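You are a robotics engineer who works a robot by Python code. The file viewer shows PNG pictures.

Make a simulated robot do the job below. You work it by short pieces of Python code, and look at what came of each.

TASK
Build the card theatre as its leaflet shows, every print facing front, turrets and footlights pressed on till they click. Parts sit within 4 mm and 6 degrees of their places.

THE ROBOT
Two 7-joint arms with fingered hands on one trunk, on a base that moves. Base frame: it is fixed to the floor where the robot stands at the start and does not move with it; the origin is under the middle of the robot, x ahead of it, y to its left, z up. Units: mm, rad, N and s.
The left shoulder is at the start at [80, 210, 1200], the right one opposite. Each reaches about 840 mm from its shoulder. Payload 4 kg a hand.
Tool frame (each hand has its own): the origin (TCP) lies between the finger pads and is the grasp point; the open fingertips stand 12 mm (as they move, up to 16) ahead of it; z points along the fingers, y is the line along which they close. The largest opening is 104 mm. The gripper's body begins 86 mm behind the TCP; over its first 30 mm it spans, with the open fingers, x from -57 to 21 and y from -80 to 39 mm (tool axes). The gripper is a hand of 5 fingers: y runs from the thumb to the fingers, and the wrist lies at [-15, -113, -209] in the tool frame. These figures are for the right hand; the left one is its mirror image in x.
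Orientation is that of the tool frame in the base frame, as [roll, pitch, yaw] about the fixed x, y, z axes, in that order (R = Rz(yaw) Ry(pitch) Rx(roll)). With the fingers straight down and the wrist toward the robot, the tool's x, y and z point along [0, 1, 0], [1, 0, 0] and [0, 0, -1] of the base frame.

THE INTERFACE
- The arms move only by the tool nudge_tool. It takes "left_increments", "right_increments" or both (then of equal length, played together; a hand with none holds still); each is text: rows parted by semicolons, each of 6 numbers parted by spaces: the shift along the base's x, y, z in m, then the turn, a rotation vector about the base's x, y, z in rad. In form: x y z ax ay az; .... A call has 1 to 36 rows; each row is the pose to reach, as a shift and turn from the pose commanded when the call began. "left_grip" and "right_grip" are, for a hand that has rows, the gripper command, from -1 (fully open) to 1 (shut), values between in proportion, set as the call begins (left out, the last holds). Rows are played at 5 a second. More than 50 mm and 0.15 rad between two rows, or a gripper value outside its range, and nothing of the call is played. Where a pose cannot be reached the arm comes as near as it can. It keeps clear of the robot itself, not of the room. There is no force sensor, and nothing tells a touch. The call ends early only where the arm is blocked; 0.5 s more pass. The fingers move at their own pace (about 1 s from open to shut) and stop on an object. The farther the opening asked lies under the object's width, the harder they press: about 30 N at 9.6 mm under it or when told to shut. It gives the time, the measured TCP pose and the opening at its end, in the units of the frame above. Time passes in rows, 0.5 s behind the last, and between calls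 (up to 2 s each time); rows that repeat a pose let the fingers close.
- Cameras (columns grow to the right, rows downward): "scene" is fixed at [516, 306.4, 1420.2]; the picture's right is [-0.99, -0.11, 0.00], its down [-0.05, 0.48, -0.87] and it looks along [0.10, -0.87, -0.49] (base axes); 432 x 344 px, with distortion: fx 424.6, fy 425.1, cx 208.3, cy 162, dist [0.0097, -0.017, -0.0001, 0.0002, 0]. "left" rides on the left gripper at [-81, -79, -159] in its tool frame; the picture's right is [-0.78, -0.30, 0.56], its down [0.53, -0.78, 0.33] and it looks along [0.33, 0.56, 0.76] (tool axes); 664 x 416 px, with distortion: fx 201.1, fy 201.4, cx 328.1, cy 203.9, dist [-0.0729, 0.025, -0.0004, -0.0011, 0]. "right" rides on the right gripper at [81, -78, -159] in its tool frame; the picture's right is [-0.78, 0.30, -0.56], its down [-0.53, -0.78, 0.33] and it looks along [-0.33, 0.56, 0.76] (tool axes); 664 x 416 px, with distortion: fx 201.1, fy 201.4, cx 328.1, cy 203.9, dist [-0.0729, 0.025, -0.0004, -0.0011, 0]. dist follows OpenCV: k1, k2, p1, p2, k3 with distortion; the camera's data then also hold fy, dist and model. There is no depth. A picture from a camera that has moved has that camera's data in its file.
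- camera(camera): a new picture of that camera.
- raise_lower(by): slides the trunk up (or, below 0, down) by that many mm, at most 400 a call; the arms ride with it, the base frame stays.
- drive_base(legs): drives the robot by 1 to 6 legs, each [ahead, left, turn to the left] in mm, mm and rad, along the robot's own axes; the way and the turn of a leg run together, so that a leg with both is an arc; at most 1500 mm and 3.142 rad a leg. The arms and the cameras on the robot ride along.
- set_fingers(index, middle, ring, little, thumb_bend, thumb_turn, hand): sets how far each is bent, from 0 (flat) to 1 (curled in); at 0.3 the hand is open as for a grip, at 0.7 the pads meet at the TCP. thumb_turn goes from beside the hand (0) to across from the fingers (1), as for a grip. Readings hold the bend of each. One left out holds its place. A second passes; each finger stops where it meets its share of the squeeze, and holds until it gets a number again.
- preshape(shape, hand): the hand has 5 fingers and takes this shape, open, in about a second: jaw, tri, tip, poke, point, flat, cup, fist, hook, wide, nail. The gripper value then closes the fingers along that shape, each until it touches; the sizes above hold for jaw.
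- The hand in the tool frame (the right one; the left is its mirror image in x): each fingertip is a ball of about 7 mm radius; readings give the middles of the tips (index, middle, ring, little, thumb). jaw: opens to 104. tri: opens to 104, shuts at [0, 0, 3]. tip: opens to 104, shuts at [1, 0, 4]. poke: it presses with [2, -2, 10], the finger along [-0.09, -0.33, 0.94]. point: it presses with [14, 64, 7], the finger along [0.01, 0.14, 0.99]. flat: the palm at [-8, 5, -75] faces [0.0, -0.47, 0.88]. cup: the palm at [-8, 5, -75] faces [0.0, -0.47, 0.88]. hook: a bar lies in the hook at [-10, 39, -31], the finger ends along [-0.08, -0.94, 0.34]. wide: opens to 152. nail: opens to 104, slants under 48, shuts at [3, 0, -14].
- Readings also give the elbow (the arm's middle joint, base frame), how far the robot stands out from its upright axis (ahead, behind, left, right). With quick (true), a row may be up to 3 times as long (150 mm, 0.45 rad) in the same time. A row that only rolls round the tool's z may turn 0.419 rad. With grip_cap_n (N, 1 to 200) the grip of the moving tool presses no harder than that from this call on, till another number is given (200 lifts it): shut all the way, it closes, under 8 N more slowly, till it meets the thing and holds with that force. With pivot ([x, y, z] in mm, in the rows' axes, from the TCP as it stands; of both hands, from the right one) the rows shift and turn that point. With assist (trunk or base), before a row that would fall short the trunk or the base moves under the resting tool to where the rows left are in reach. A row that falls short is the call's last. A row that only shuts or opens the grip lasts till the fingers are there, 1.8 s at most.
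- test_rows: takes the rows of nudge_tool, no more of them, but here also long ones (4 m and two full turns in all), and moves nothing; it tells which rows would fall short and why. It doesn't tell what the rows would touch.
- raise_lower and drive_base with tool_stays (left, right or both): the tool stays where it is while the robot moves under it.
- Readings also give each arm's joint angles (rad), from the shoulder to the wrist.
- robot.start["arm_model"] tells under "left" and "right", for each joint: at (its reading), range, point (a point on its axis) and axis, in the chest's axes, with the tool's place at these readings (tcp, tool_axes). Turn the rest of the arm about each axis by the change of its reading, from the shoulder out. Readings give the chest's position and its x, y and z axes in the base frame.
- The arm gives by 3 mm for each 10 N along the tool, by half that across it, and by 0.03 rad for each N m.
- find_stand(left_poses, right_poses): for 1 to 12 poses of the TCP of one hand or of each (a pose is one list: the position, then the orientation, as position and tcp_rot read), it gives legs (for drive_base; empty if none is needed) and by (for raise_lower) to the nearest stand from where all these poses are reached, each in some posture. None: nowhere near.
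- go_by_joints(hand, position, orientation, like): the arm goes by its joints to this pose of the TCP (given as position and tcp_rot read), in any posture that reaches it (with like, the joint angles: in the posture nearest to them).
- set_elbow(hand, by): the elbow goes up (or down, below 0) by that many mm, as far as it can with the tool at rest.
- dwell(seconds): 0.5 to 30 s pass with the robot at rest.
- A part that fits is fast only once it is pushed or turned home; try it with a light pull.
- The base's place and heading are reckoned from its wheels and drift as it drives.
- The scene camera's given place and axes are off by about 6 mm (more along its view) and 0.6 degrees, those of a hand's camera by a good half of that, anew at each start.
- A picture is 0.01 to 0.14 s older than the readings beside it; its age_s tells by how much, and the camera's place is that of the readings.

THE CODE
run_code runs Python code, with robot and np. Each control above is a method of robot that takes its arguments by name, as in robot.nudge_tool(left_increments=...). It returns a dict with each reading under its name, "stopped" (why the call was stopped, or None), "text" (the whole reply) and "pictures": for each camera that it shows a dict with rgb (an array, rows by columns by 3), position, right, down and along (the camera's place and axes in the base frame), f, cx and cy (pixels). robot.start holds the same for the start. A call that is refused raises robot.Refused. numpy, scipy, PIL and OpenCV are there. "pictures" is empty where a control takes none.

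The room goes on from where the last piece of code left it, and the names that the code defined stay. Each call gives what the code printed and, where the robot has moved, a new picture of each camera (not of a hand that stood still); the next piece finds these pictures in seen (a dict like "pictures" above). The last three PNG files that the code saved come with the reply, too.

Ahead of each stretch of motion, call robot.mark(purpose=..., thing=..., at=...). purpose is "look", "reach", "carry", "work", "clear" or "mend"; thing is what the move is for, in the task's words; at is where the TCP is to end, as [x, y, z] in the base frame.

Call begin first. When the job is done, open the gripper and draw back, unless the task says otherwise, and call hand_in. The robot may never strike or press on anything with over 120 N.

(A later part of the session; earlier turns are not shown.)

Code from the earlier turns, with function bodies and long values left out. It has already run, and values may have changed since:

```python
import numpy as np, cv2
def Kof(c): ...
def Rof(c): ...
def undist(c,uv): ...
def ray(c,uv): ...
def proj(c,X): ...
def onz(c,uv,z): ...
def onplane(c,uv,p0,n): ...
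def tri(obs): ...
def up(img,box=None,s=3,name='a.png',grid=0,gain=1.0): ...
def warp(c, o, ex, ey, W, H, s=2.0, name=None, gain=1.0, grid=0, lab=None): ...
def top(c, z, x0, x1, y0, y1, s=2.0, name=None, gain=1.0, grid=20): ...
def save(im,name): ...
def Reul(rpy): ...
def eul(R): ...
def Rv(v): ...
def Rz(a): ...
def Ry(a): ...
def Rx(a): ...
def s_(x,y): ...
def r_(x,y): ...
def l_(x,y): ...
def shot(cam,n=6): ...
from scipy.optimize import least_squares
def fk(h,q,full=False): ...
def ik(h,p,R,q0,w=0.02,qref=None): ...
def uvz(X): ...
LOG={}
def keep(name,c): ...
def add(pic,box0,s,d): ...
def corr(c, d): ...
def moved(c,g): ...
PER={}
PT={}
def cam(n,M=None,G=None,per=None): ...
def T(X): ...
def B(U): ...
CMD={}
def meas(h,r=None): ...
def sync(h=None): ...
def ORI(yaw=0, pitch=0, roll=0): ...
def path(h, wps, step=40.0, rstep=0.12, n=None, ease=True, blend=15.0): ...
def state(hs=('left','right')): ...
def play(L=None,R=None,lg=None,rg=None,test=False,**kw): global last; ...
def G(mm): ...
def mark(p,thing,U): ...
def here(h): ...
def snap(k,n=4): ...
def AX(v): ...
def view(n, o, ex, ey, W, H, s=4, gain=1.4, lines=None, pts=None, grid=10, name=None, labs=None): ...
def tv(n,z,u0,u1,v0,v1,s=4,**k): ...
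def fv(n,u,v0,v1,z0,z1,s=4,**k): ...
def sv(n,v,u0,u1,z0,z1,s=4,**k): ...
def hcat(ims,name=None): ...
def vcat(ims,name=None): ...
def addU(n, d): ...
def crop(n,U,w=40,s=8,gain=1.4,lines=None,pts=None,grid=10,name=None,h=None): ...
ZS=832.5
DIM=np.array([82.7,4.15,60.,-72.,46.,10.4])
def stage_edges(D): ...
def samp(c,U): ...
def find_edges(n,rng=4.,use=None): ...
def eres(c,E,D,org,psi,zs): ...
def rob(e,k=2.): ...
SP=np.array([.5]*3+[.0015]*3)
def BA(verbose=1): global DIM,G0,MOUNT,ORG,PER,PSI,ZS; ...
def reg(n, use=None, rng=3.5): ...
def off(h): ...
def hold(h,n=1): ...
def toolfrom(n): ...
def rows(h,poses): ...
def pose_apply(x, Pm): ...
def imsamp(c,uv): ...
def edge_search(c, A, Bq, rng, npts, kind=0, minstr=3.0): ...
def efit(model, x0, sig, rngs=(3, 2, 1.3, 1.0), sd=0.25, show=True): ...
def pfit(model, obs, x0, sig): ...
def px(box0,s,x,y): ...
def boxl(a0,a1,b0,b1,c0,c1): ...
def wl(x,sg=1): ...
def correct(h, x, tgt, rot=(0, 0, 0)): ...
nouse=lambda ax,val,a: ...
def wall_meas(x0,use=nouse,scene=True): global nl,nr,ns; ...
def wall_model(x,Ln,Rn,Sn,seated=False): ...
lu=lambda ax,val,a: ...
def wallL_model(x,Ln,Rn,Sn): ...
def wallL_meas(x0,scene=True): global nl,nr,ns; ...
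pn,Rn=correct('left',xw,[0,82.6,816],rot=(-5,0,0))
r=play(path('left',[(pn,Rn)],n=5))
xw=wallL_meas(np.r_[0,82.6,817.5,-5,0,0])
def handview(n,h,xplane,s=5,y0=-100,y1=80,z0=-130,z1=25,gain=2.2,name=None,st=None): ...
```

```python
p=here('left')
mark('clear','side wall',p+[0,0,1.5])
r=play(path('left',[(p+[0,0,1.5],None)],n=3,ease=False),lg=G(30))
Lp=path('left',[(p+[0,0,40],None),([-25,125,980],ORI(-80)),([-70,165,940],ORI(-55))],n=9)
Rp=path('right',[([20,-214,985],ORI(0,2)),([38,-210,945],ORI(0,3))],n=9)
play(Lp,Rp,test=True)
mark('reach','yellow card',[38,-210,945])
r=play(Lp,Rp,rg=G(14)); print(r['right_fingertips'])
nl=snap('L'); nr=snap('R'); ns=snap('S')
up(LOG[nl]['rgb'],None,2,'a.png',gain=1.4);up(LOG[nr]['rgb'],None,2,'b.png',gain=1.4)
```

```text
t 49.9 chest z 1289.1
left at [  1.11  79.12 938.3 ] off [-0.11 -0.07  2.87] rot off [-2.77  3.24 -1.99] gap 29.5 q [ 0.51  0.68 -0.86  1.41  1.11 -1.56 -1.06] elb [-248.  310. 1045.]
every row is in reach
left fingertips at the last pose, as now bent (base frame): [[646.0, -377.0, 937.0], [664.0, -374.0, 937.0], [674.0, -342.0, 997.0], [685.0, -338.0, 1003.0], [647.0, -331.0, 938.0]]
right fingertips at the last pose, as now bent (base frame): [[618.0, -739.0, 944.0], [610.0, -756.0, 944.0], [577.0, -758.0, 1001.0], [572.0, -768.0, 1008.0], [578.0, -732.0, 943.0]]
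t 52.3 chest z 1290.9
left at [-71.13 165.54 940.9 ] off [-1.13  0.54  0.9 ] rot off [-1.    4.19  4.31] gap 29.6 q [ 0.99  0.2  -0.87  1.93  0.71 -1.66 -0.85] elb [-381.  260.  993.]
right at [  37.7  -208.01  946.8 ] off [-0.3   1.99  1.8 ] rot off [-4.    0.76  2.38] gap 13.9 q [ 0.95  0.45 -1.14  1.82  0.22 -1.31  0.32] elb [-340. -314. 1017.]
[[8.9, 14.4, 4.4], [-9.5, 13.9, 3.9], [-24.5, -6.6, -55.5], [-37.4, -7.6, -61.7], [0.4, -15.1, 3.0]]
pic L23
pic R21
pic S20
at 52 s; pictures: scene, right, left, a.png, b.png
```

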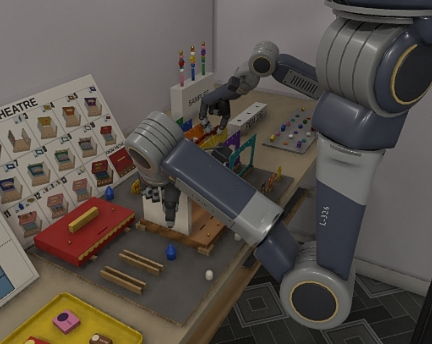

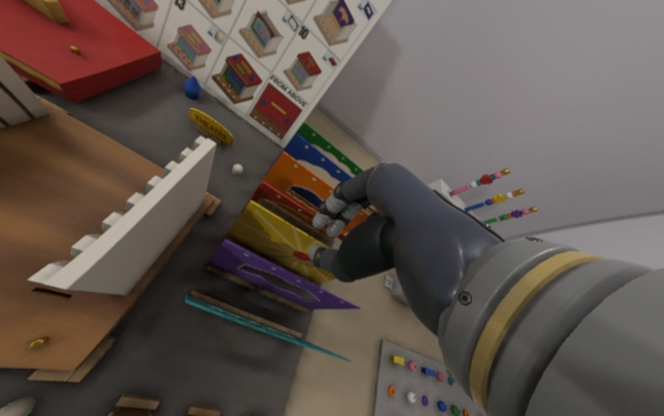

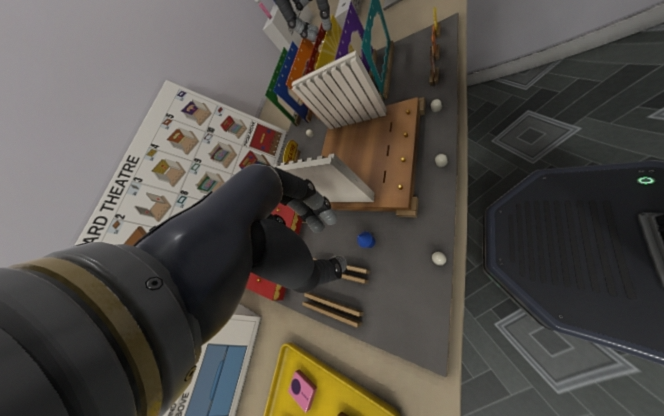

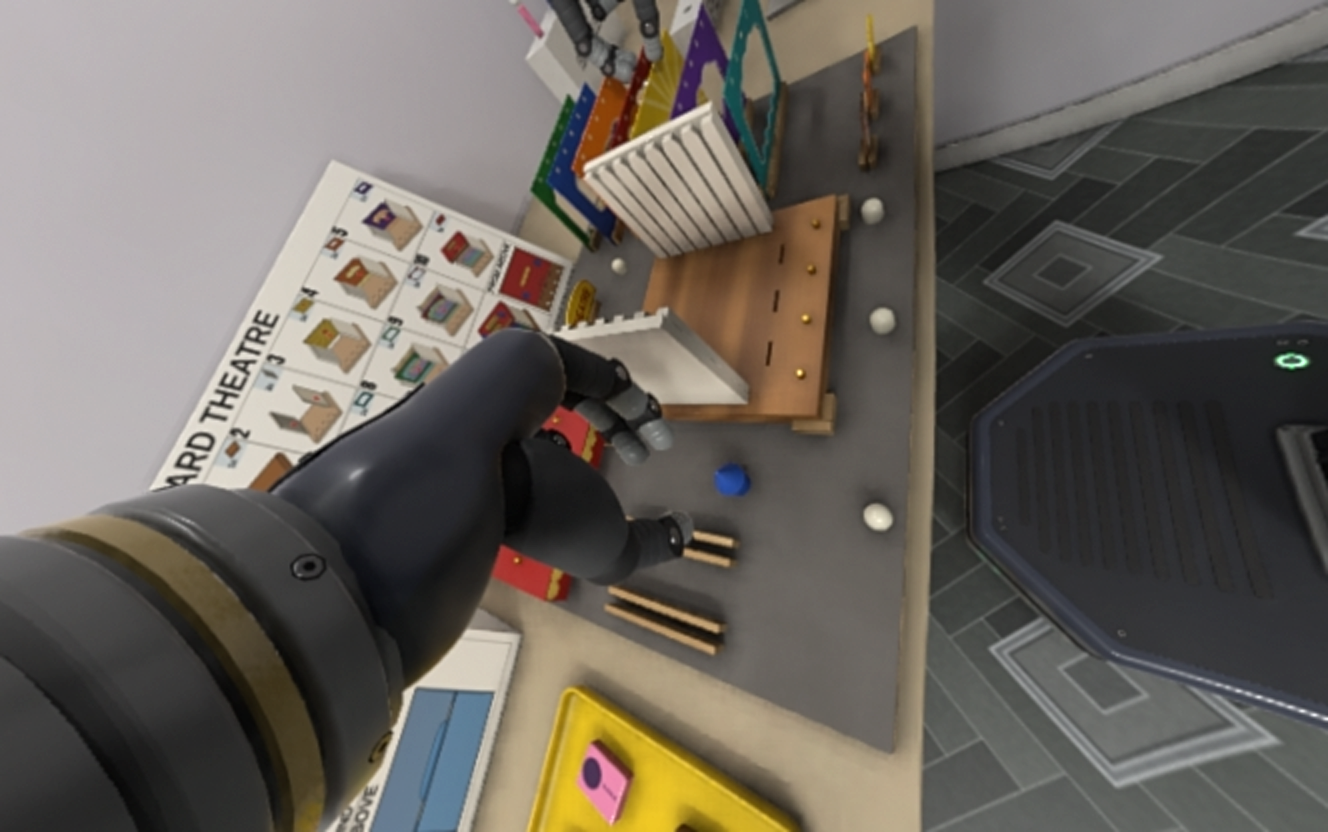

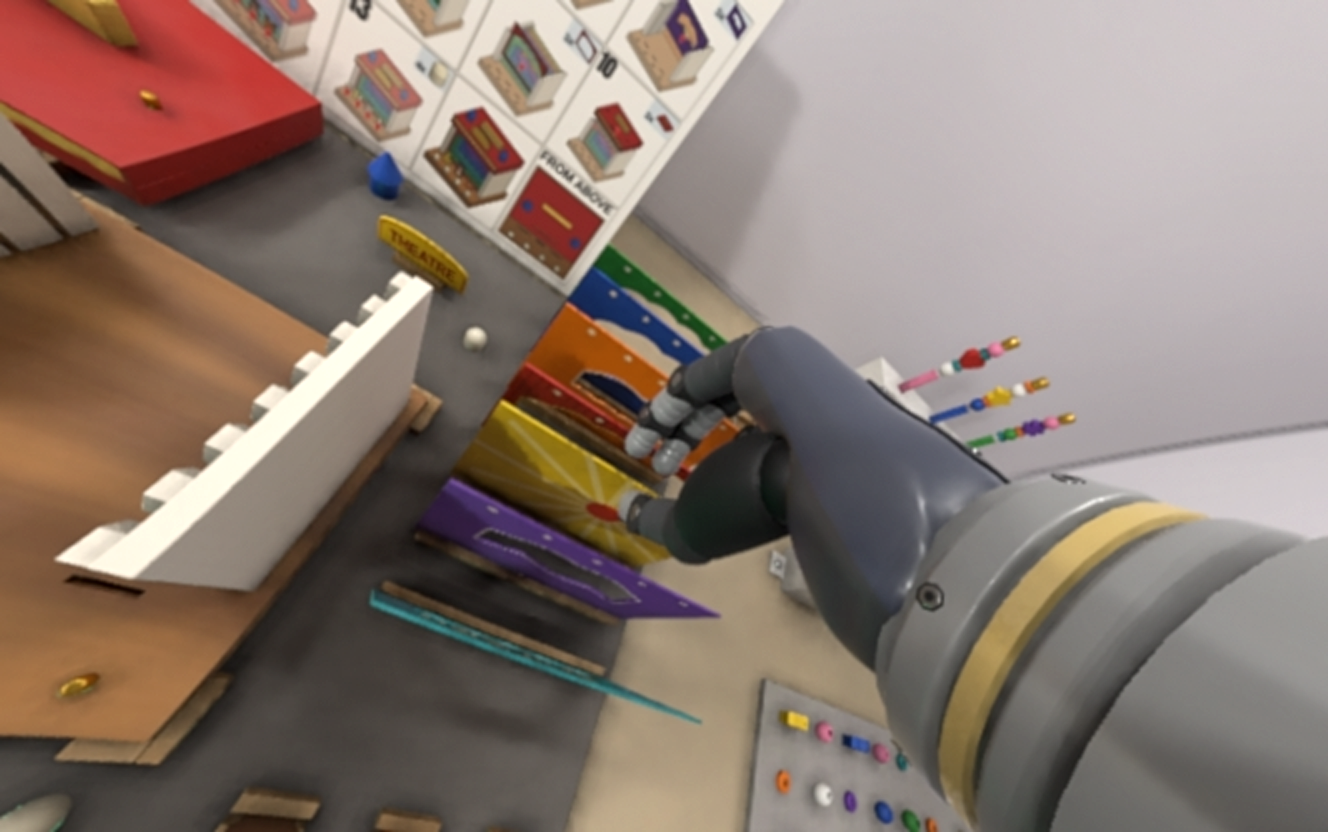

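```python
src=r'''
def blob(c,U,kind,r=None):
    p=proj(c,B(U)); H,W=c['rgb'].shape[:2]
    rad={'fl':9.,'peg':4.,'rpeg':4.}[kind]
    J=np.array([proj(c,B(np.array(U)+e))-p for e in np.eye(3)]).T
    w=int(np.ceil(np.linalg.norm(J,2)*rad*1.25+3))
    if not(w<p[0]<W-w-1 and w<p[1]<H-w-1): return None
    g=np.arange(-w,w+.01,.25); uv=np.stack(np.meshgrid(p[0]+g,p[1]+g),-1); im=imsamp(c,uv)
    ring=np.concatenate([im[0],im[-1],im[:,0],im[:,-1]]); bg=np.median(ring,0)
    if kind=='fl':
        s=im.mean(2)-bg.mean()
        if s.max()<30 or np.ptp(bg)>18: return None
        m=s>0.3*np.percentile(s[s>0.2*s.max()],75)
    elif kind=='peg':
        f=lambda a:(a[...,1]-a[...,2])/(a[...,0]+5)
        s=f(im)-f(bg)
        if not(bg[0]>1.2*bg[1]>1.3*bg[2]) or s.max()<.1: return None
        m=s>0.42*s.max()
    else:
        f=lambda a:(a[...,1]-a[...,2])/(a[...,0]+5)
        s=f(im)-f(bg)
        if not(bg[0]>1.7*bg[1]) or s.max()<.1: return None
        m=s>0.42*s.max()
    nlab,lab,st,cen=cv2.connectedComponentsWithStats(m.astype(np.uint8))
    if nlab<2: return None
    k=1+np.argmax(st[1:,4])
    if st[k,0]==0 or st[k,1]==0 or st[k,0]+st[k,2]>=len(g) or st[k,1]+st[k,3]>=len(g): return None
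    cnt=cv2.findContours((lab==k).astype(np.uint8),cv2.RETR_EXTERNAL,cv2.CHAIN_APPROX_NONE)[0][0]
    mo=cv2.moments(cv2.convexHull(cnt))
    if mo['m00']<4: return None
    return p+(np.array([mo['m10'],mo['m01']])/mo['m00']*.25-w)
LM={}; SEG={}
def occl(c,U,boxes):
    p=T(c['position']); d=np.array(U,float)-p
    for lo,hi in boxes:
        with np.errstate(divide='ignore',invalid='ignore'):
            t1=(np.array(lo)-p)/d; t2=(np.array(hi)-p)/d
        a=np.minimum(t1,t2).max(); b=np.maximum(t1,t2).min()
        if a<b and 0<a<.985: return True
    return False
BOX=[]
def own(c,n,uv):
    m=HMASK.get(n[0])
    if m is None: return False
    x,y=int(uv[0]),int(uv[1]); return 0<=x<m.shape[1] and 0<=y<m.shape[0] and m[y,x]>0
HMASK={}
m=np.zeros((416,664),np.uint8); cv2.fillPoly(m,[np.array([(0,260),(130,235),(245,160),(285,160),(325,180),(345,215),(352,275),(310,303),(245,285),(205,350),(165,416),(0,416)])],1)
HMASK['L']=m; HMASK['R']=np.ascontiguousarray(np.roll(m[:,::-1],-7,1))
def reg2(n,skip=(),boxes=None,show=True,extra=None):
    boxes=BOX if boxes is None else boxes
    x=PER.get(n,np.zeros(6))/SP
    for rg in(2.5,1.5,1.2):
        c=cam(n,per={n:x*SP}); P3=[];P2=[];N2=[];W_=[];nm=[]
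        for k,(U,kind) in LM.items():
            if k in skip or occl(c,U,boxes) or own(c,n,proj(c,B(U))): continue
            b=blob(c,U,kind)
            if b is None: continue
            for e in np.eye(2): P3.append(U);P2.append(b);N2.append(e);W_.append(.22);nm.append(k)
        for k,(A,Bq,npts,kind) in SEG.items():
            if k in skip: continue
            A=np.array(A,float);Bq=np.array(Bq,float)
            for t,p,nr_,g in edge_search(c,A,Bq,rg,npts,kind,minstr=4):
                U=A+(Bq-A)*t
                if occl(c,U,boxes) or own(c,n,p): continue
                P3.append(U);P2.append(p);N2.append(nr_);W_.append(.35 if kind!='dark' else .2);nm.append(k)
        for U,uv,s_ in extra or []:
            for e in np.eye(2): P3.append(U);P2.append(uv);N2.append(e);W_.append(s_);nm.append('x')
        if len(P3)<3: print(n,'nothing to register on'); return
        P3=B(np.array(P3));P2=np.array(P2);N2=np.array(N2);W_=np.array(W_);nm=np.array(nm)
        res=lambda y:((proj(cam(n,per={n:y*SP}),P3)-P2)*N2).sum(1)
        s=least_squares(lambda y:np.r_[y,rob(res(y)/W_)],x); x=s.x
    PER[n]=x*SP; e=res(x)
    if show: print(n,'per',PER[n]*[1,1,1,1000,1000,1000],' '.join('%s:%d/%.1f'%(k,(nm==k).sum(),np.sqrt(np.median(e[nm==k]**2))) for k in dict.fromkeys(nm)))
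'''
open('r.py','w').write(src); exec(src)
good=['L1','L2','R2','L3','L5','L4']
for k,kind in [('fl1','fl'),('fl2','fl'),('fl3','fl'),('fl4','fl'),('peg1','peg'),('peg2','peg'),('peg3','peg'),('peg4','peg'),('rpegL','rpeg'),('rpegR','rpeg')]:
    o=[]
    for n in good+['L13','L14','L22','S1']:
        c=cam(n)
        if own(c,n,proj(c,PT[k])): continue
        b=blob(c,T(PT[k]),kind)
        if b is not None and np.linalg.norm(b-proj(c,PT[k]))<2.5: o.append((n,c,b))
    X,e=tri([(c,b) for n,c,b in o]); LM[k]=(T(X),kind); print(k,T(X),[(n,tuple(x)) for (n,_,_),x in zip(o,np.array(e).tolist())])
def outl(x):
    M=[]
    for n in ['L2','L5','R2']:
        M+=[(n,[x[0],-70,ZS],[x[0],70,ZS],10,0),(n,[x[1],-65,ZS],[x[1],65,ZS],10,0),(n,[-88,x[2],ZS],[40,x[2],ZS],10,0)]
        if n!='L5': M+=[(n,[-88,x[3],ZS],[40,x[3],ZS],10,0)]
    return M
xo=efit(outl,[-111.8,68,95,-95],[1,1,1,1])
```

```text
fl1 [-151.22  155.91  820.  ] [('L1', (0.6, -0.2)), ('L13', (0.1, -0.4)), ('L14', (0.6, 0.5)), ('L22', (0.7, 1.1)), ('S1', (-0.1, -0.4))]
fl2 [-147.55   19.07  819.97] [('L1', (0.4, 0.0)), ('L2', (-0.0, -0.5)), ('L5', (0.0, 0.1)), ('L13', (0.3, 0.3)), ('L14', (0.2, 0.0)), ('L22', (0.2, 0.0)), ('S1', (0.0, -0.5))]
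fl3 [-137.55  -82.03  819.45] [('L1', (0.1, 0.2)), ('R2', (0.2, -0.2)), ('L5', (0.1, 0.0)), ('L13', (-0.1, 0.3)), ('L14', (-0.1, -0.1)), ('L22', (0.3, 0.0)), ('S1', (0.1, -0.2))]
fl4 [135.15 -90.92 819.67] [('L1', (0.3, 0.2)), ('L2', (-0.6, -0.2)), ('R2', (0.1, -0.1)), ('S1', (0.0, -0.1))]
peg1 [-98.66  65.82 835.3 ] [('L2', (0.2, 0.1)), ('L3', (0.0, -0.3)), ('L5', (-0.2, -0.3)), ('L4', (-0.0, -0.2)), ('L13', (-0.1, -0.2)), ('L14', (0.3, 0.1)), ('L22', (-0.0, 0.1)), ('S1', (-0.0, -0.0))]
peg2 [-98.52  21.95 834.94] [('L1', (0.2, -0.0)), ('L2', (-0.3, -0.1)), ('R2', (0.5, 0.2)), ('L5', (-0.0, -0.2)), ('L13', (-0.1, 0.0)), ('L14', (0.2, -0.0)), ('L22', (0.3, 0.2)), ('S1', (-0.1, -0.2))]
peg3 [-98.57 -21.76 835.1 ] [('L1', (0.2, 0.0)), ('L2', (-0.3, 0.1)), ('R2', (0.4, -0.1)), ('L5', (0.3, 0.0)), ('L13', (-0.1, 0.2)), ('L14', (-0.1, 0.0)), ('L22', (0.1, -0.1)), ('S1', (-0.1, -0.0))]
peg4 [-98.65 -65.81 835.68] [('L1', (-0.1, 0.2)), ('L2', (0.2, -0.0)), ('R2', (0.1, 0.1)), ('L5', (0.0, -0.1)), ('L13', (-0.1, 0.2)), ('L14', (0.1, -0.0)), ('L22', (0.1, -0.0)), ('S1', (-0.0, -0.1))]
rpegL [131.58 244.7  849.06] [('L2', (0.1, 0.2)), ('L3', (0.1, -0.4)), ('L4', (0.2, -0.1)), ('S1', (0.1, -0.0))]
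rpegR [131.59 108.91 848.23] [('L2', (0.3, 0.2)), ('R2', (-0.2, 0.1)), ('L3', (-0.2, -0.1)), ('L4', (-0.3, -0.0)), ('L14', (-0.3, 0.2)), ('L22', (-0.2, 0.2))]
fit [-111.5    67.76   94.49  -94.71] 
 sd [0.06 0.08 0.04 0.06]
0L2:10/-0.09 1L2:10/0.11 2L2:10/0.07 3L2:10/-0.01 4L5:10/-0.09 5L5:10/0.04 6L5:9/-0.00 7R2:8/0.26 8R2:10/-0.13 9R2:8/0.04 10R2:10/0.00
at 52 s; pictures: none, as the robot has not moved
```

```python
src=open('r.py').read().replace("W_.append(.22);nm.append(k)","W_.append(.25 if kind!='fl' else .7);nm.append(k)")
a,b=src.split("LM={}; SEG={}"); open('r.py','w').write(src); exec(a+b)
for i,v in enumerate((65.8,21.93,-21.93,-65.8)): LM['peg%d'%(i+1)]=(np.array([-98.6,v,835.25]),'peg')
SEG.update(front=([-111.5,-70,ZS],[-111.5,70,ZS],8,0),back=([67.76,-65,ZS],[67.76,65,ZS],8,0),left=([-88,94.55,ZS],[40,94.55,ZS],6,0),right=([-88,-94.65,ZS],[40,-94.65,ZS],6,0))
for k in(-1,0,1):
    SEG['fs%d'%k]=([DIM[3],k*DIM[4]-8,ZS],[DIM[3],k*DIM[4]+8,ZS],2,'dark')
    for s_ in(-1,1): SEG['fe%d%d'%(k,s_)]=([DIM[3]-.5,k*DIM[4]+s_*DIM[5],ZS],[DIM[3]+.5,k*DIM[4]+s_*DIM[5],ZS],1,0)
BOX[:]=[([-61,66,ZS],[61,88,951]),([-61,-88,ZS],[61,-66,951])]
reg2(nl); reg2(nr)
WD=[59.85,3.8,132.4,10.,16.6,0]
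def wallpose(sg,lean,du=0,dv=0,dz=0):
    # lean>0: top toward the middle; pivots near the slot's mid depth
    R=Rv([sg*lean/1000,0,0]); piv=np.array([0,0,8.])
    o=np.array([du,sg*82.6+dv,817.1+dz])+piv-R@piv
    return np.r_[o,sg*lean,0,0,WD]
def vis_edges(n,x,sg):
    # silhouette-free simple choice of a wall's edges for one camera
    hl,ht,H,rb,z0,g0=x[6:12]; c=cam(n); cp=T(c['position']); M=[]
    inner=(cp[1]-x[1])*sg<-10
    a=lambda A,Bq,k,kind=0:M.append((n,pose_apply(x,A),pose_apply(x,Bq),k,kind))
    a([-hl+2,sg*ht,H],[hl-2,sg*ht,H],10); a([-hl,sg*ht,H-4],[-hl,sg*ht,22],8); a([-hl,-sg*rb,H-6],[-hl,-sg*rb,22],8); a([-hl,-ht+1,H],[-hl,ht-1,H],1)
    if inner:
        for g in range(-48,49,16): a([g,-sg*rb,z0+5],[g,-sg*rb,H-18],4,'dark')
    return M
xr=efit(lambda y:vis_edges(nl,wallpose(-1,*y),-1)+vis_edges(nr,wallpose(-1,*y),-1),[38,0,0,0],[20,.3,.2,.5])
xl=efit(lambda y:vis_edges(nl,wallpose(1,*y),1),[15,0,0,0],[30,.3,.2,.5],rngs=(5,3,2,1))
hcat([crop(nl,[0,0,900],85,5,lines=wl(wallpose(1,*xl),-1)+wl(wallpose(-1,*xr),1),grid=0),tv(nr,924.5,-60,130,-290,-120,4)],'a.png');
```

```text
L23 per [ 0.45 -0.7   0.29  1.    1.67  0.45] fl1:2/0.4 fl2:2/0.3 fl3:2/0.1 fl4:2/0.9 peg1:2/0.3 peg2:2/0.1 peg3:2/0.2 peg4:2/0.1 front:8/0.1 back:2/0.2 left:4/0.4 right:1/0.3 fs-1:2/0.2 fe-1-1:1/0.1 fe-11:1/0.2 fs0:2/0.1 fe0-1:1/0.0 fe01:1/0.2 fs1:2/0.0 fe1-1:1/0.2 fe11:1/0.1
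R21 per [ 0.84  0.67  0.1   1.21  0.76 -2.08] fl4:2/0.6 peg4:2/1.9 rpegR:2/0.1 back:5/0.1 right:6/0.1 fs-1:2/0.2 fe-1-1:1/0.2 fe-11:1/0.2
fit [28.89 -0.6   0.06  1.23] 
 sd [1.37 0.05 0.16 0.1 ]
0L23:10/-0.08 1L23:8/-0.15 2L23:8/-0.17 3L23:1/0.06 4L23:4/0.20 5L23:4/0.11 6L23:4/0.03 7L23:4/-0.00 8L23:4/-0.03 9L23:4/-0.05 10L23:4/-0.09 11R21:10/-0.01 12R21:8/-0.17 13R21:1/0.88 14R21:1/0.35
fit [-4.68  0.09 -0.09  0.51] 
 sd [2.18 0.2  0.17 0.34]
0L23:8/0.03 1L23:8/0.05 2L23:8/-0.08 3L23:1/-0.21
at 52 s; pictures: a.png
```

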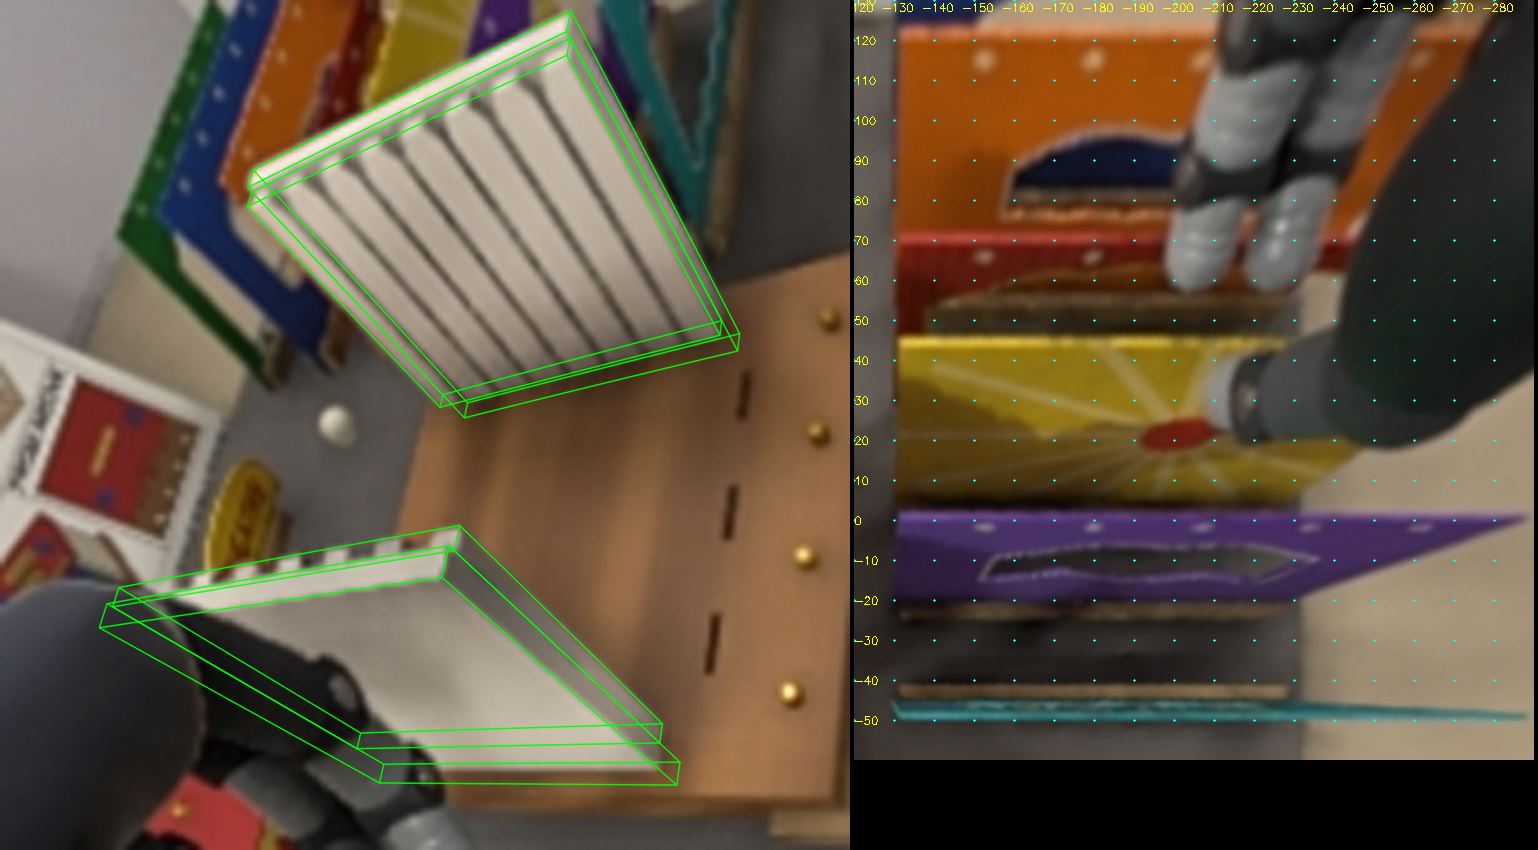

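```python
def card_rack(y,pics):
    ub,vc,lean,W,ztop=y; H=113.5
    x=np.r_[ub,vc,ztop-H,0,lean,0]; M=[]; hw=W/2
    for n,sel in pics.items():
        a=lambda A,Bq,k:M.append((n,pose_apply(x,A),pose_apply(x,Bq),k,0))
        cp=T(cam(n)['position'])
        if 't' in sel: a([1,hw-3,H],[1,-10 if 'h' in sel else -hw+3,H],8)
        if 'l' in sel: a([1 if cp[1]>vc+hw else -1,hw,H-4],[1 if cp[1]>vc+hw else -1,hw,H-50],5)
        if 'r' in sel: a([-1,-hw,H-4],[-1,-hw,H-45],5)
    return M
CP={}
CP['purple']=efit(lambda y:card_rack(y,{'L1':'tlr','R1':'tlr','R21':'tlr','L5':'r','R2':'tlh','L2':'l','S1':'tlr'}),[-2,-209.5,27,155.5,924.5],[1,2,20,2,2],rngs=(2,1.3,1))
CP['yellow']=efit(lambda y:card_rack(y,{'L1':'tlr','R1':'tlr','R21':'tlh','R2':'tlh','L2':'l','S1':'tlr'}),[38,-209.5,48,155.5,924.5],[1,2,20,2,2],rngs=(2,1.3,1))
CP['orange']=efit(lambda y:card_rack(y,{'L1':'tlr','R1':'tlr','R21':'tlh','R2':'tlh','L2':'l','S1':'tlr'}),[118,-209.5,27,155.5,924.5],[1,2,20,2,2],rngs=(2,1.3,1))
print(T(toolfrom(nr)[0]))
```

```text
fit [  -1.99 -209.02   21.8   154.63  923.04] 
 sd [0.41 0.11 4.42 0.2  0.29]
0L1:8/-0.18 1L1:5/-0.02 2L1:5/-0.13 3R1:8/-0.46 4R1:5/0.27 5R1:4/0.79 6R21:3/0.05 7R21:4/-0.85 8R21:5/0.26 9L5:5/-0.61 10R2:8/-0.03 11R2:5/0.14 12L2:5/0.19 13S1:8/0.58 14S1:5/0.15 15S1:5/-0.09
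fit [  37.24 -209.11   52.94  155.32  927.34] 
 sd [0.53 0.1  5.85 0.19 0.26]
0L1:8/-0.05 1L1:5/-0.38 2L1:5/-0.12 3R1:8/-0.11 4R1:5/0.06 5R1:4/0.59 6R21:8/0.20 7R21:4/0.05 8R2:8/-0.15 9R2:5/-0.22 10L2:5/0.27 11S1:8/0.13 12S1:5/-0.32 13S1:5/0.10
fit [ 118.71 -209.5    21.47  155.11  923.12] 
 sd [0.61 0.11 6.85 0.2  0.25]
0L1:8/-0.12 1L1:5/-0.04 2L1:5/-0.18 3R1:6/-0.44 4R1:5/0.02 5R1:5/0.55 6R21:8/0.12 7R21:5/-0.17 8R2:8/0.10 9R2:5/0.08 10L2:5/0.07 11S1:8/0.31 12S1:5/0.36 13S1:5/-0.20
[  37.74 -209.11  947.14]
at 52 s; pictures: none, as the robot has not moved
```

```python
o=T(toolfrom(nr)[0])-here('right'); print(o)
Rc=CMD['right'][1]
mark('reach','yellow card',[33,-209.2,921])
w=[(B(np.array(q)-o),Rc) for q in ([39.5,-209.2,938],[39.5,-209.2,928.5],[35,-209.2,925],[33,-209.2,921])]
r=play(None,w)
r=play(None,hold('right'),rg=1,grip_cap_n=8); print(r['right_fingertips'])
nr=snap('R',3); nl=snap('L',3); PER[nl]=PER['L23'].copy()
hcat([crop(nr,[33,-200,915],70,5,grid=0),crop(nl,[33,-200,925],45,8,grid=0)],'a.png');
```

```text
[-0.26  0.89  2.14]
t 53.4 chest z 1290.5
right at [  32.27 -208.36  920.4 ] off [-0.99  1.73  1.54] rot off [-3.    3.76  2.37] gap 13.9 q [ 1.02  0.37 -1.19  1.79  0.18 -1.24  0.27] elb [-358. -308. 1007.]
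t 54.5 chest z 1290.5
right at [  32.24 -208.05  920.3 ] off [-1.02  2.04  1.44] rot off [-3.    3.76  2.37] gap 0.1 q [ 1.02  0.37 -1.19  1.79  0.18 -1.24  0.27] elb [-359. -304. 1010.]
[[8.5, 7.1, 3.6], [-9.0, 6.1, 4.3], [-24.4, -6.4, -55.5], [-35.7, -7.8, -62.0], [-0.3, -7.0, 2.5]]
pic R22
pic L24
at 55 s; pictures: scene, right, a.png
```

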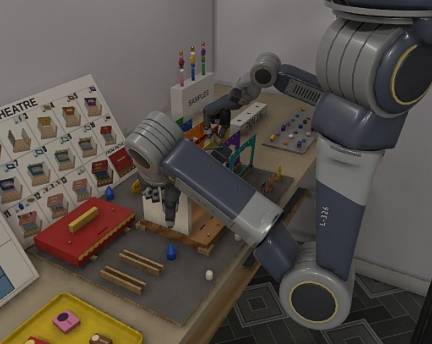

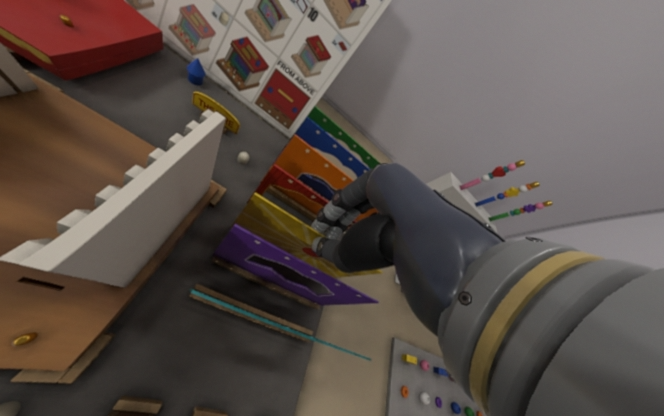

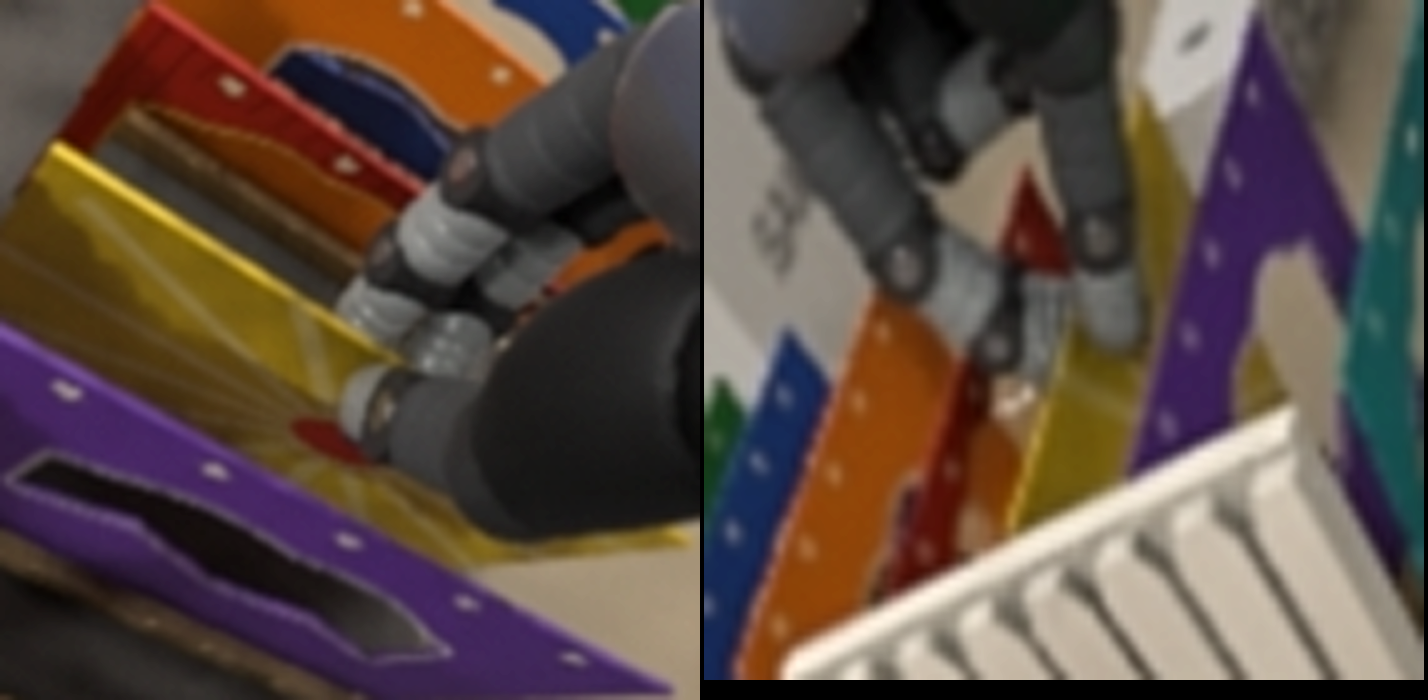

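```python
p=here('right')
mark('carry','yellow card',[48,0,1070])
Rp=path('right',[(p+[0,0,35],None),([36,-192,1040],ORI(0,1)),([39,-170,1074],ORI(0,0)),([46,-40,1078],None),([48,-1,1069],None)],step=42)
play(None,Rp,test=True)
r=play(None,Rp); print(r['right_fingertips'])
nr=snap('R'); nl=snap('L'); PER[nl]=PER['L23'].copy(); ns=snap('S')
up(LOG[nl]['rgb'],(150,0,450,240),4,'a.png',gain=1.4,grid=20);up(LOG[nr]['rgb'],(180,100,480,360),4,'b.png',gain=1.4,grid=20)
```

```text
every row is in reach
right fingertips at the last pose, as now bent (base frame): [[701.0, -549.0, 1067.0], [693.0, -564.0, 1067.0], [674.0, -573.0, 1127.0], [669.0, -582.0, 1133.0], [685.0, -550.0, 1068.0]]
t 57.0 chest z 1289.8
right at [  46.54    2.17 1071.9 ] off [-1.46  3.17  2.9 ] rot off [-2.    0.59  1.38] gap 0.1 q [ 0.1   0.99 -0.96  1.64  0.33 -1.78  0.93] elb [-154. -252. 1114.]
[[8.5, 7.1, 3.6], [-9.5, 4.8, 4.2], [-25.5, -5.3, -64.7], [-37.2, -6.5, -70.4], [0.3, -5.6, 3.1]]
pic R23
pic L25
pic S21
at 57 s; pictures: scene, right, a.png, b.png
```

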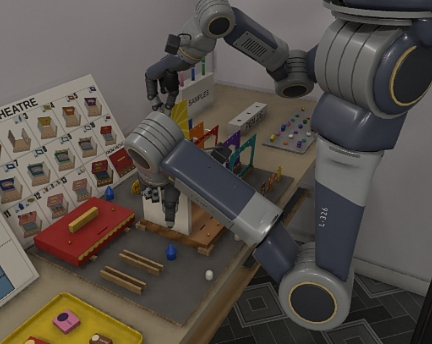

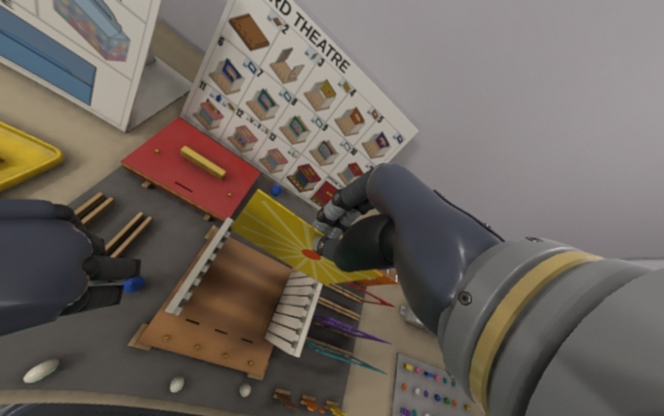

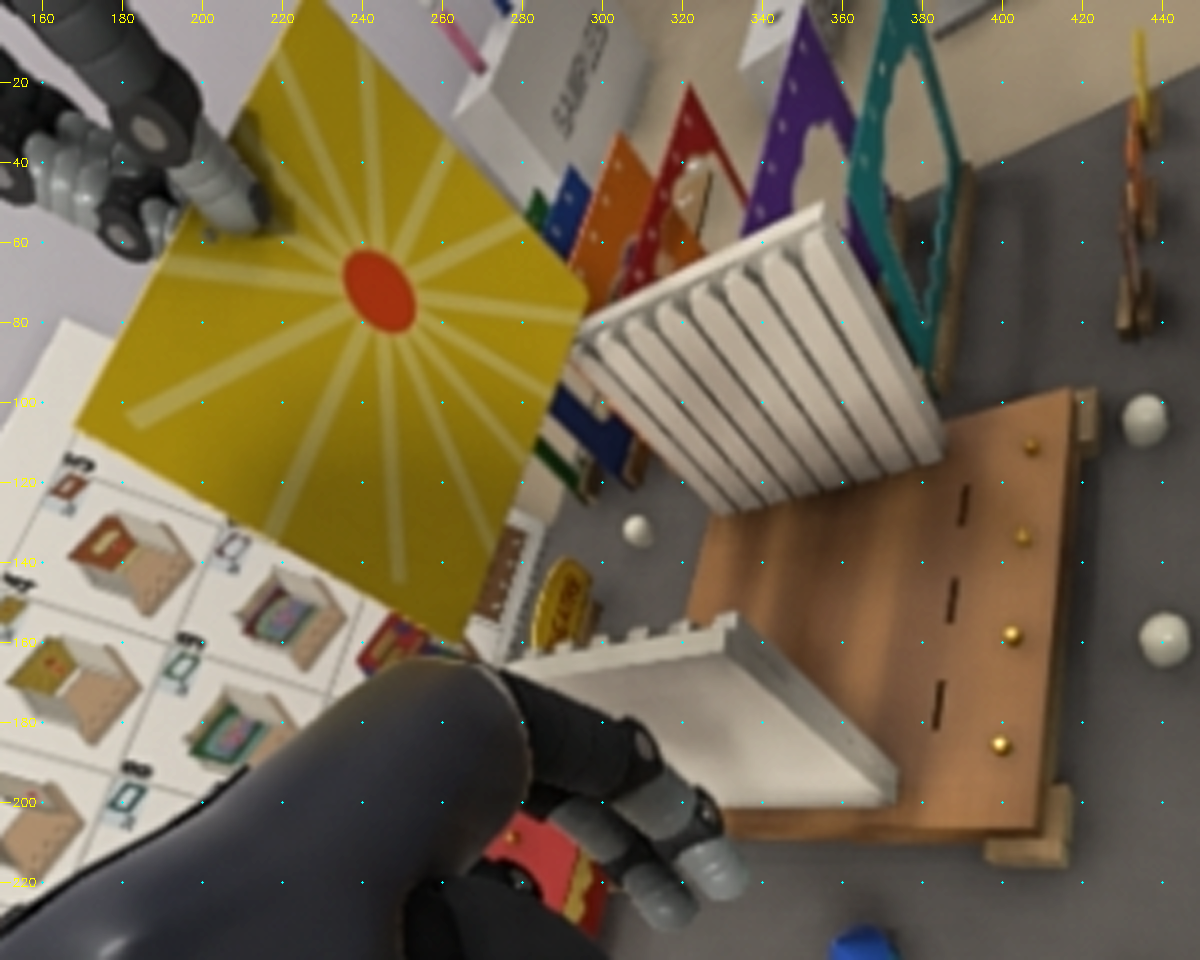

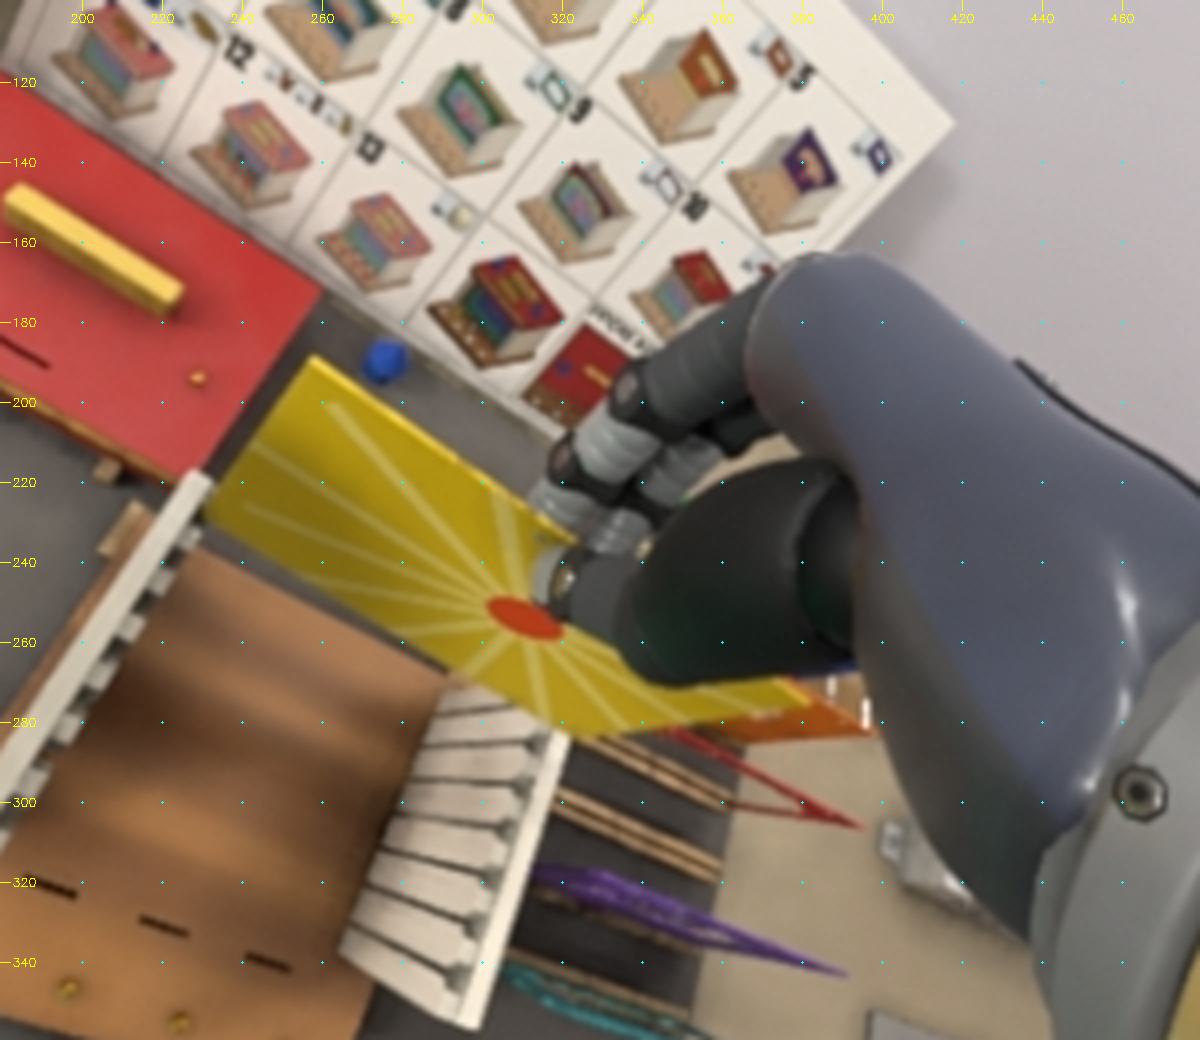

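```python
src=r'''
def card_model(x,Ln,Rn,frame=False):
    hw,H=x[6:8]; M=[]
    def a(n,A,Bq,k,kind=0):
        if n: M.append((n,pose_apply(x,A),pose_apply(x,Bq),k,kind))
    zl=CUT[0]
    a(Ln,[1,hw,max(zl+8,10)],[1,hw,H-3],8); a(Ln,[-1,-hw,max(zl,6)],[-1,-hw,H-25],7); a(Ln,[1,hw-3,H],[1,22,H],6)
    a(Rn,[1,hw-3,H],[1,15,H],6); a(Rn,[0,hw,max(zl,6)],[0,hw,H-3],7); a(Rn,[-1,-hw,max(zl,6)],[-1,-hw,H-8],7)
    if zl==0 and not frame:
        a(Ln,[-1,hw-10,0],[-1,-hw+6,0],10); a(Rn,[-1,hw-6,0],[-1,-hw+6,0],10)
    return M
CUT=[0]
def cl(x):
    hw,H=x[6:8]; return [pose_apply(x,[[0,hw,0],[0,hw,H],[0,-hw,H],[0,-hw,0],[0,hw,0]])]
def corners(x): return pose_apply(x,[[0,x[6],0],[0,-x[6],0]])
def walls_l(): return wl(wallpose(1,*xl),-1)+wl(wallpose(-1,*xr),1)
'''
open('c.py','w').write(src); exec(src)
reg2(nr)
Pm=np.array([[0,77.6,113.5],[0,77.6,0],[0,-77.6,0],[0,-77.6,113.5]])
ob=[(nl,0,px((150,0),4,76,425)),(nl,1,px((150,0),4,462,645)),(nl,2,px((150,0),4,590,290)),(nr,0,px((180,100),4,311,357)),(nr,1,px((180,100),4,203,523)),(nr,2,px((180,100),4,578,741)),(nr,3,px((180,100),4,812,706))]
xc=pfit(lambda x:pose_apply(x,Pm),ob,[48,0,961,0,0,0],[20,20,20,300,300,300])
xc=efit(lambda x:card_model(x,nl,nr),np.r_[xc,77.6,113.5],[3,3,3,40,40,40,1,2],rngs=(2.5,1.5,1))
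print(corners(xc))
hcat([crop(nl,[48,0,1000],85,4.5,lines=cl(xc),grid=0),crop(nr,[48,0,1000],100,4,lines=cl(xc)+walls_l(),grid=0)],'a.png')
hcat([view(nl,pose_apply(xc,[-1,90,125]),Rv(xc[3:6]/1000)@[0,-1,0],Rv(xc[3:6]/1000)@[0,0,-1],180,140,4,grid=0),view(nr,pose_apply(xc,[-1,90,125]),Rv(xc[3:6]/1000)@[0,-1,0],Rv(xc[3:6]/1000)@[0,0,-1],180,140,4,grid=0)],'b.png');
```

```text
R23 per [ 0.2   0.97  0.33  0.14 -0.5  -3.93] fl2:2/0.3 fl3:2/0.2 peg1:2/0.0 peg2:2/0.0 peg3:2/0.2 peg4:2/0.2 rpegL:2/0.6 rpegR:2/0.2 front:8/0.2 back:8/0.1 left:6/0.1 right:1/0.2 fs-1:2/0.0 fe-1-1:1/0.2 fe-11:1/0.0 fs0:2/0.1 fe0-1:1/0.1 fe01:1/0.2 fs1:2/0.2 fe1-1:1/0.3 fe11:1/0.1
pfit [ 39.81  -2.36 961.02 -13.61  71.62 -60.19] res px [-0.2  0.1 -0.1 -0.3  0.3 -1.   0.2  1.  -0.3 -1.2 -0.2  0.3 -0.6 -0.8]
fit [ 41.16  -0.69 960.51   0.96  65.55 -56.51  77.72 113.15] 
 sd [0.14 0.18 0.18 2.6  1.96 2.57 0.2  0.22]
0L25:8/-0.40 1L25:7/0.11 2L25:6/-0.01 3R23:6/0.06 4R23:6/0.47 5R23:7/-0.23 6L25:10/-0.04 7R23:10/0.04
[[ 45.55  76.91 960.44]
 [ 36.77 -78.29 960.58]]
at 57 s; pictures: a.png, b.png
```

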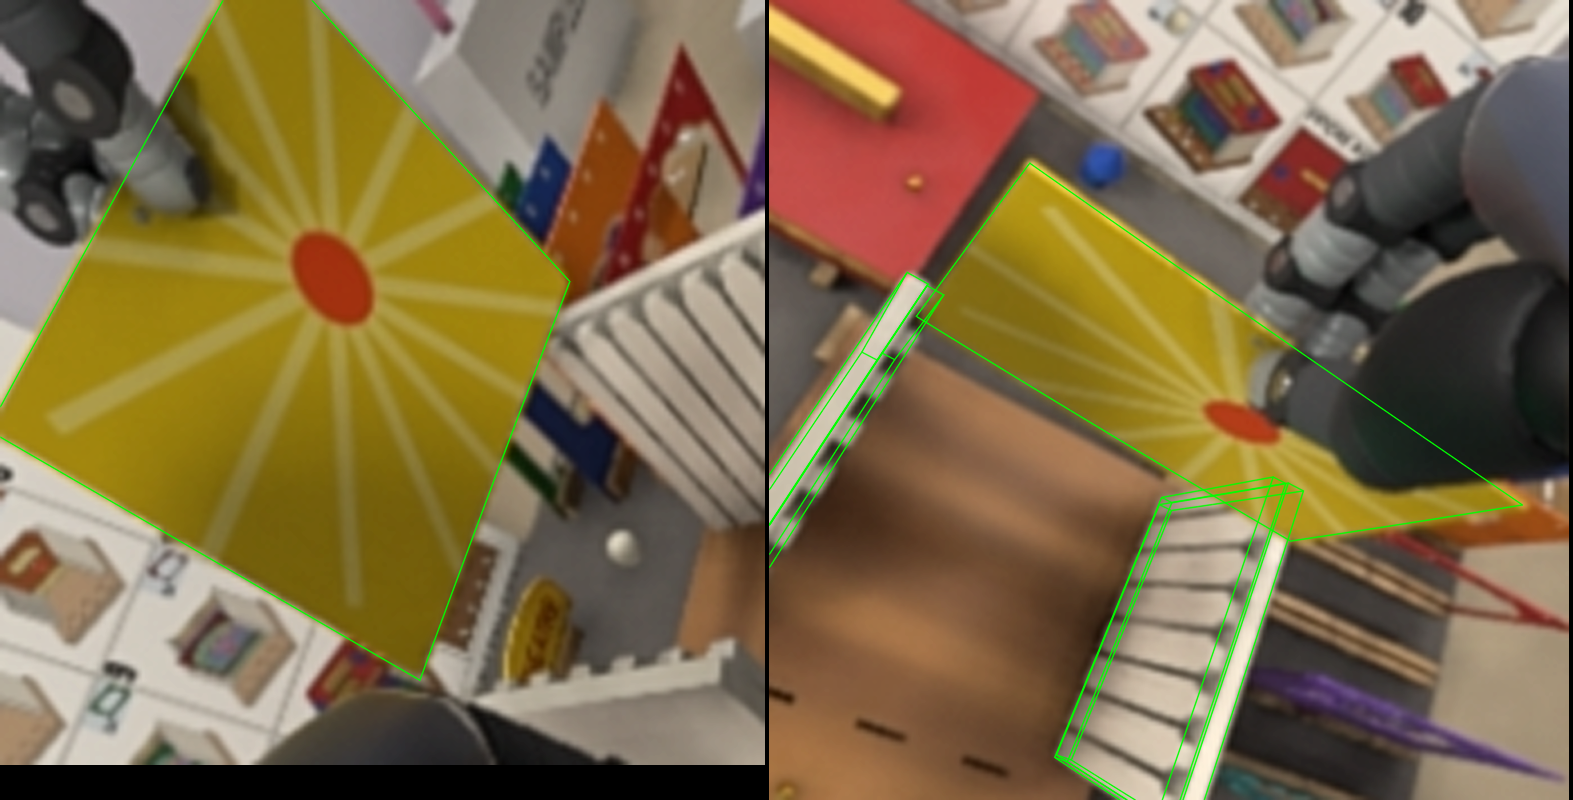

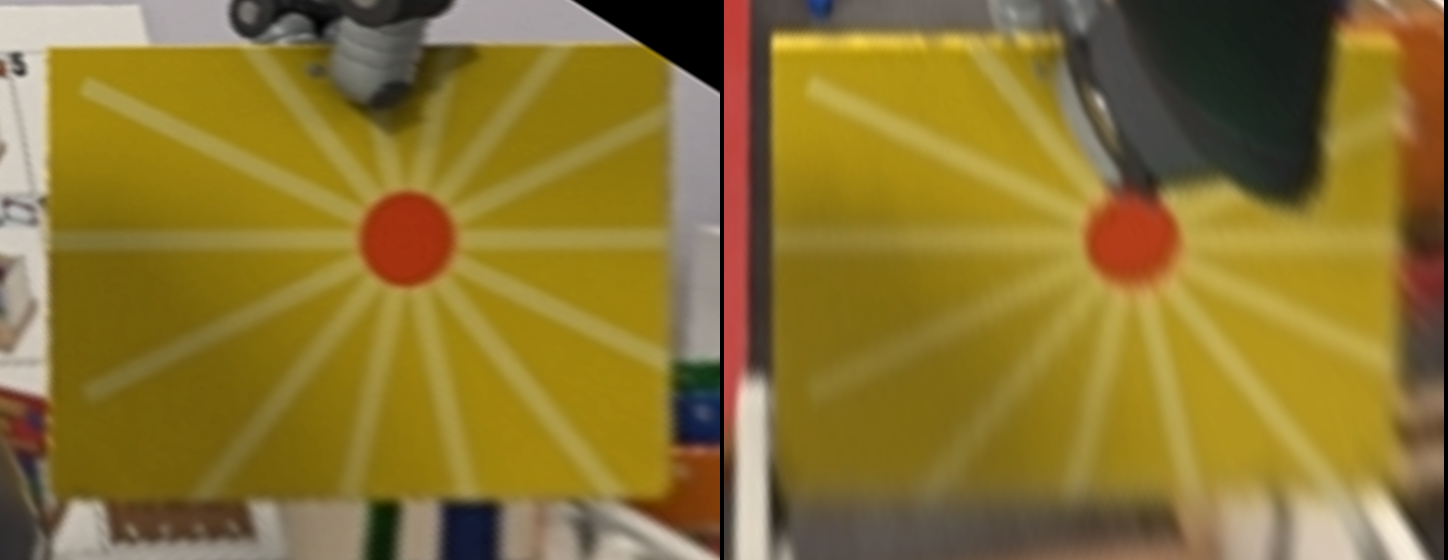

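```python
def partpath(h,x,tg):
    out=[]
    for pos,rot in tg:
        p,R=correct(h,x,pos,rot); out.append((B(p),R))
    return out
def by_corner(sg,u,v,z,roll,hw=77.7):
    # bottom centre for a given bottom corner (sg=+1 left, -1 right)
    return (np.array([u,v,z])-Rv([roll/1000,0,0])@[0,sg*hw,0],(roll,0,0))
tg=[([45,2,961],(30,32,-28)),by_corner(-1,48,-72,954,65),by_corner(-1,48,-72,949,65),by_corner(-1,48,-72.5,945.5,65),by_corner(-1,48,-75.5,945,65),by_corner(-1,48,-78.2,945,65),by_corner(-1,48,-78.3,945,45),by_corner(-1,48,-78.2,944,22),([48,-.3,940],(5,0,0))]
w=partpath('right',xc,tg)
mark('carry','yellow card',T(w[-1][0]))
r=play(None,w); print(r['right_fingertips'])
def card_meas(x0,cut=0,frame=False,n=3):
    global nl,nr
    nr=snap('R',n); nl=snap('L',n); PER[nl]=PER['L23'].copy(); reg2(nr,skip=('back',),show=False); print(PER[nr]*[1,1,1,1e3,1e3,1e3])
    CUT[0]=cut
    x=efit(lambda x:card_model(x,nl,nr,frame),np.r_[x0[:6],77.7,113.2],[4,4,4,40,40,40,.2,.3],rngs=(4,2.5,1.5,1)); print(corners(x)); return x
xc=card_meas([48,-.3,940,5,0,0],cut=14)
hcat([crop(nl,[48,0,980],85,4.5,lines=cl(xc),grid=0),crop(nr,[48,0,980],100,4,lines=cl(xc),grid=0)],'a.png');
```

```text
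t 59.9 chest z 1289.7
right at [  45.86    0.77 1049.7 ] off [-1.5   1.74  1.09] rot off [-0.08 -1.83 -2.06] gap 0.1 q [ 0.17  0.91 -1.03  1.7   0.26 -1.68  0.91] elb [-172. -262. 1098.]
[[8.5, 7.1, 3.6], [-9.5, 4.8, 4.2], [-24.4, -5.3, -66.0], [-37.2, -6.5, -70.4], [0.3, -5.6, 3.1]]
pic R24
pic L26
[-0.06  0.94  0.22 -0.29 -0.83 -2.71]
fit [ 47.89  -0.55 938.99   3.31  -1.96  -7.2   77.75 113.19] 
 sd [0.54 0.36 0.37 4.04 5.42 2.97 0.18 0.3 ]
0L26:3/-0.44 1L26:7/0.09 2L26:6/-0.03 3R24:6/0.06 4R24:6/0.07 5R24:7/-0.07
[[ 48.45  77.19 939.25]
 [ 47.33 -78.3  938.73]]
at 60 s; pictures: scene, right, a.png
```

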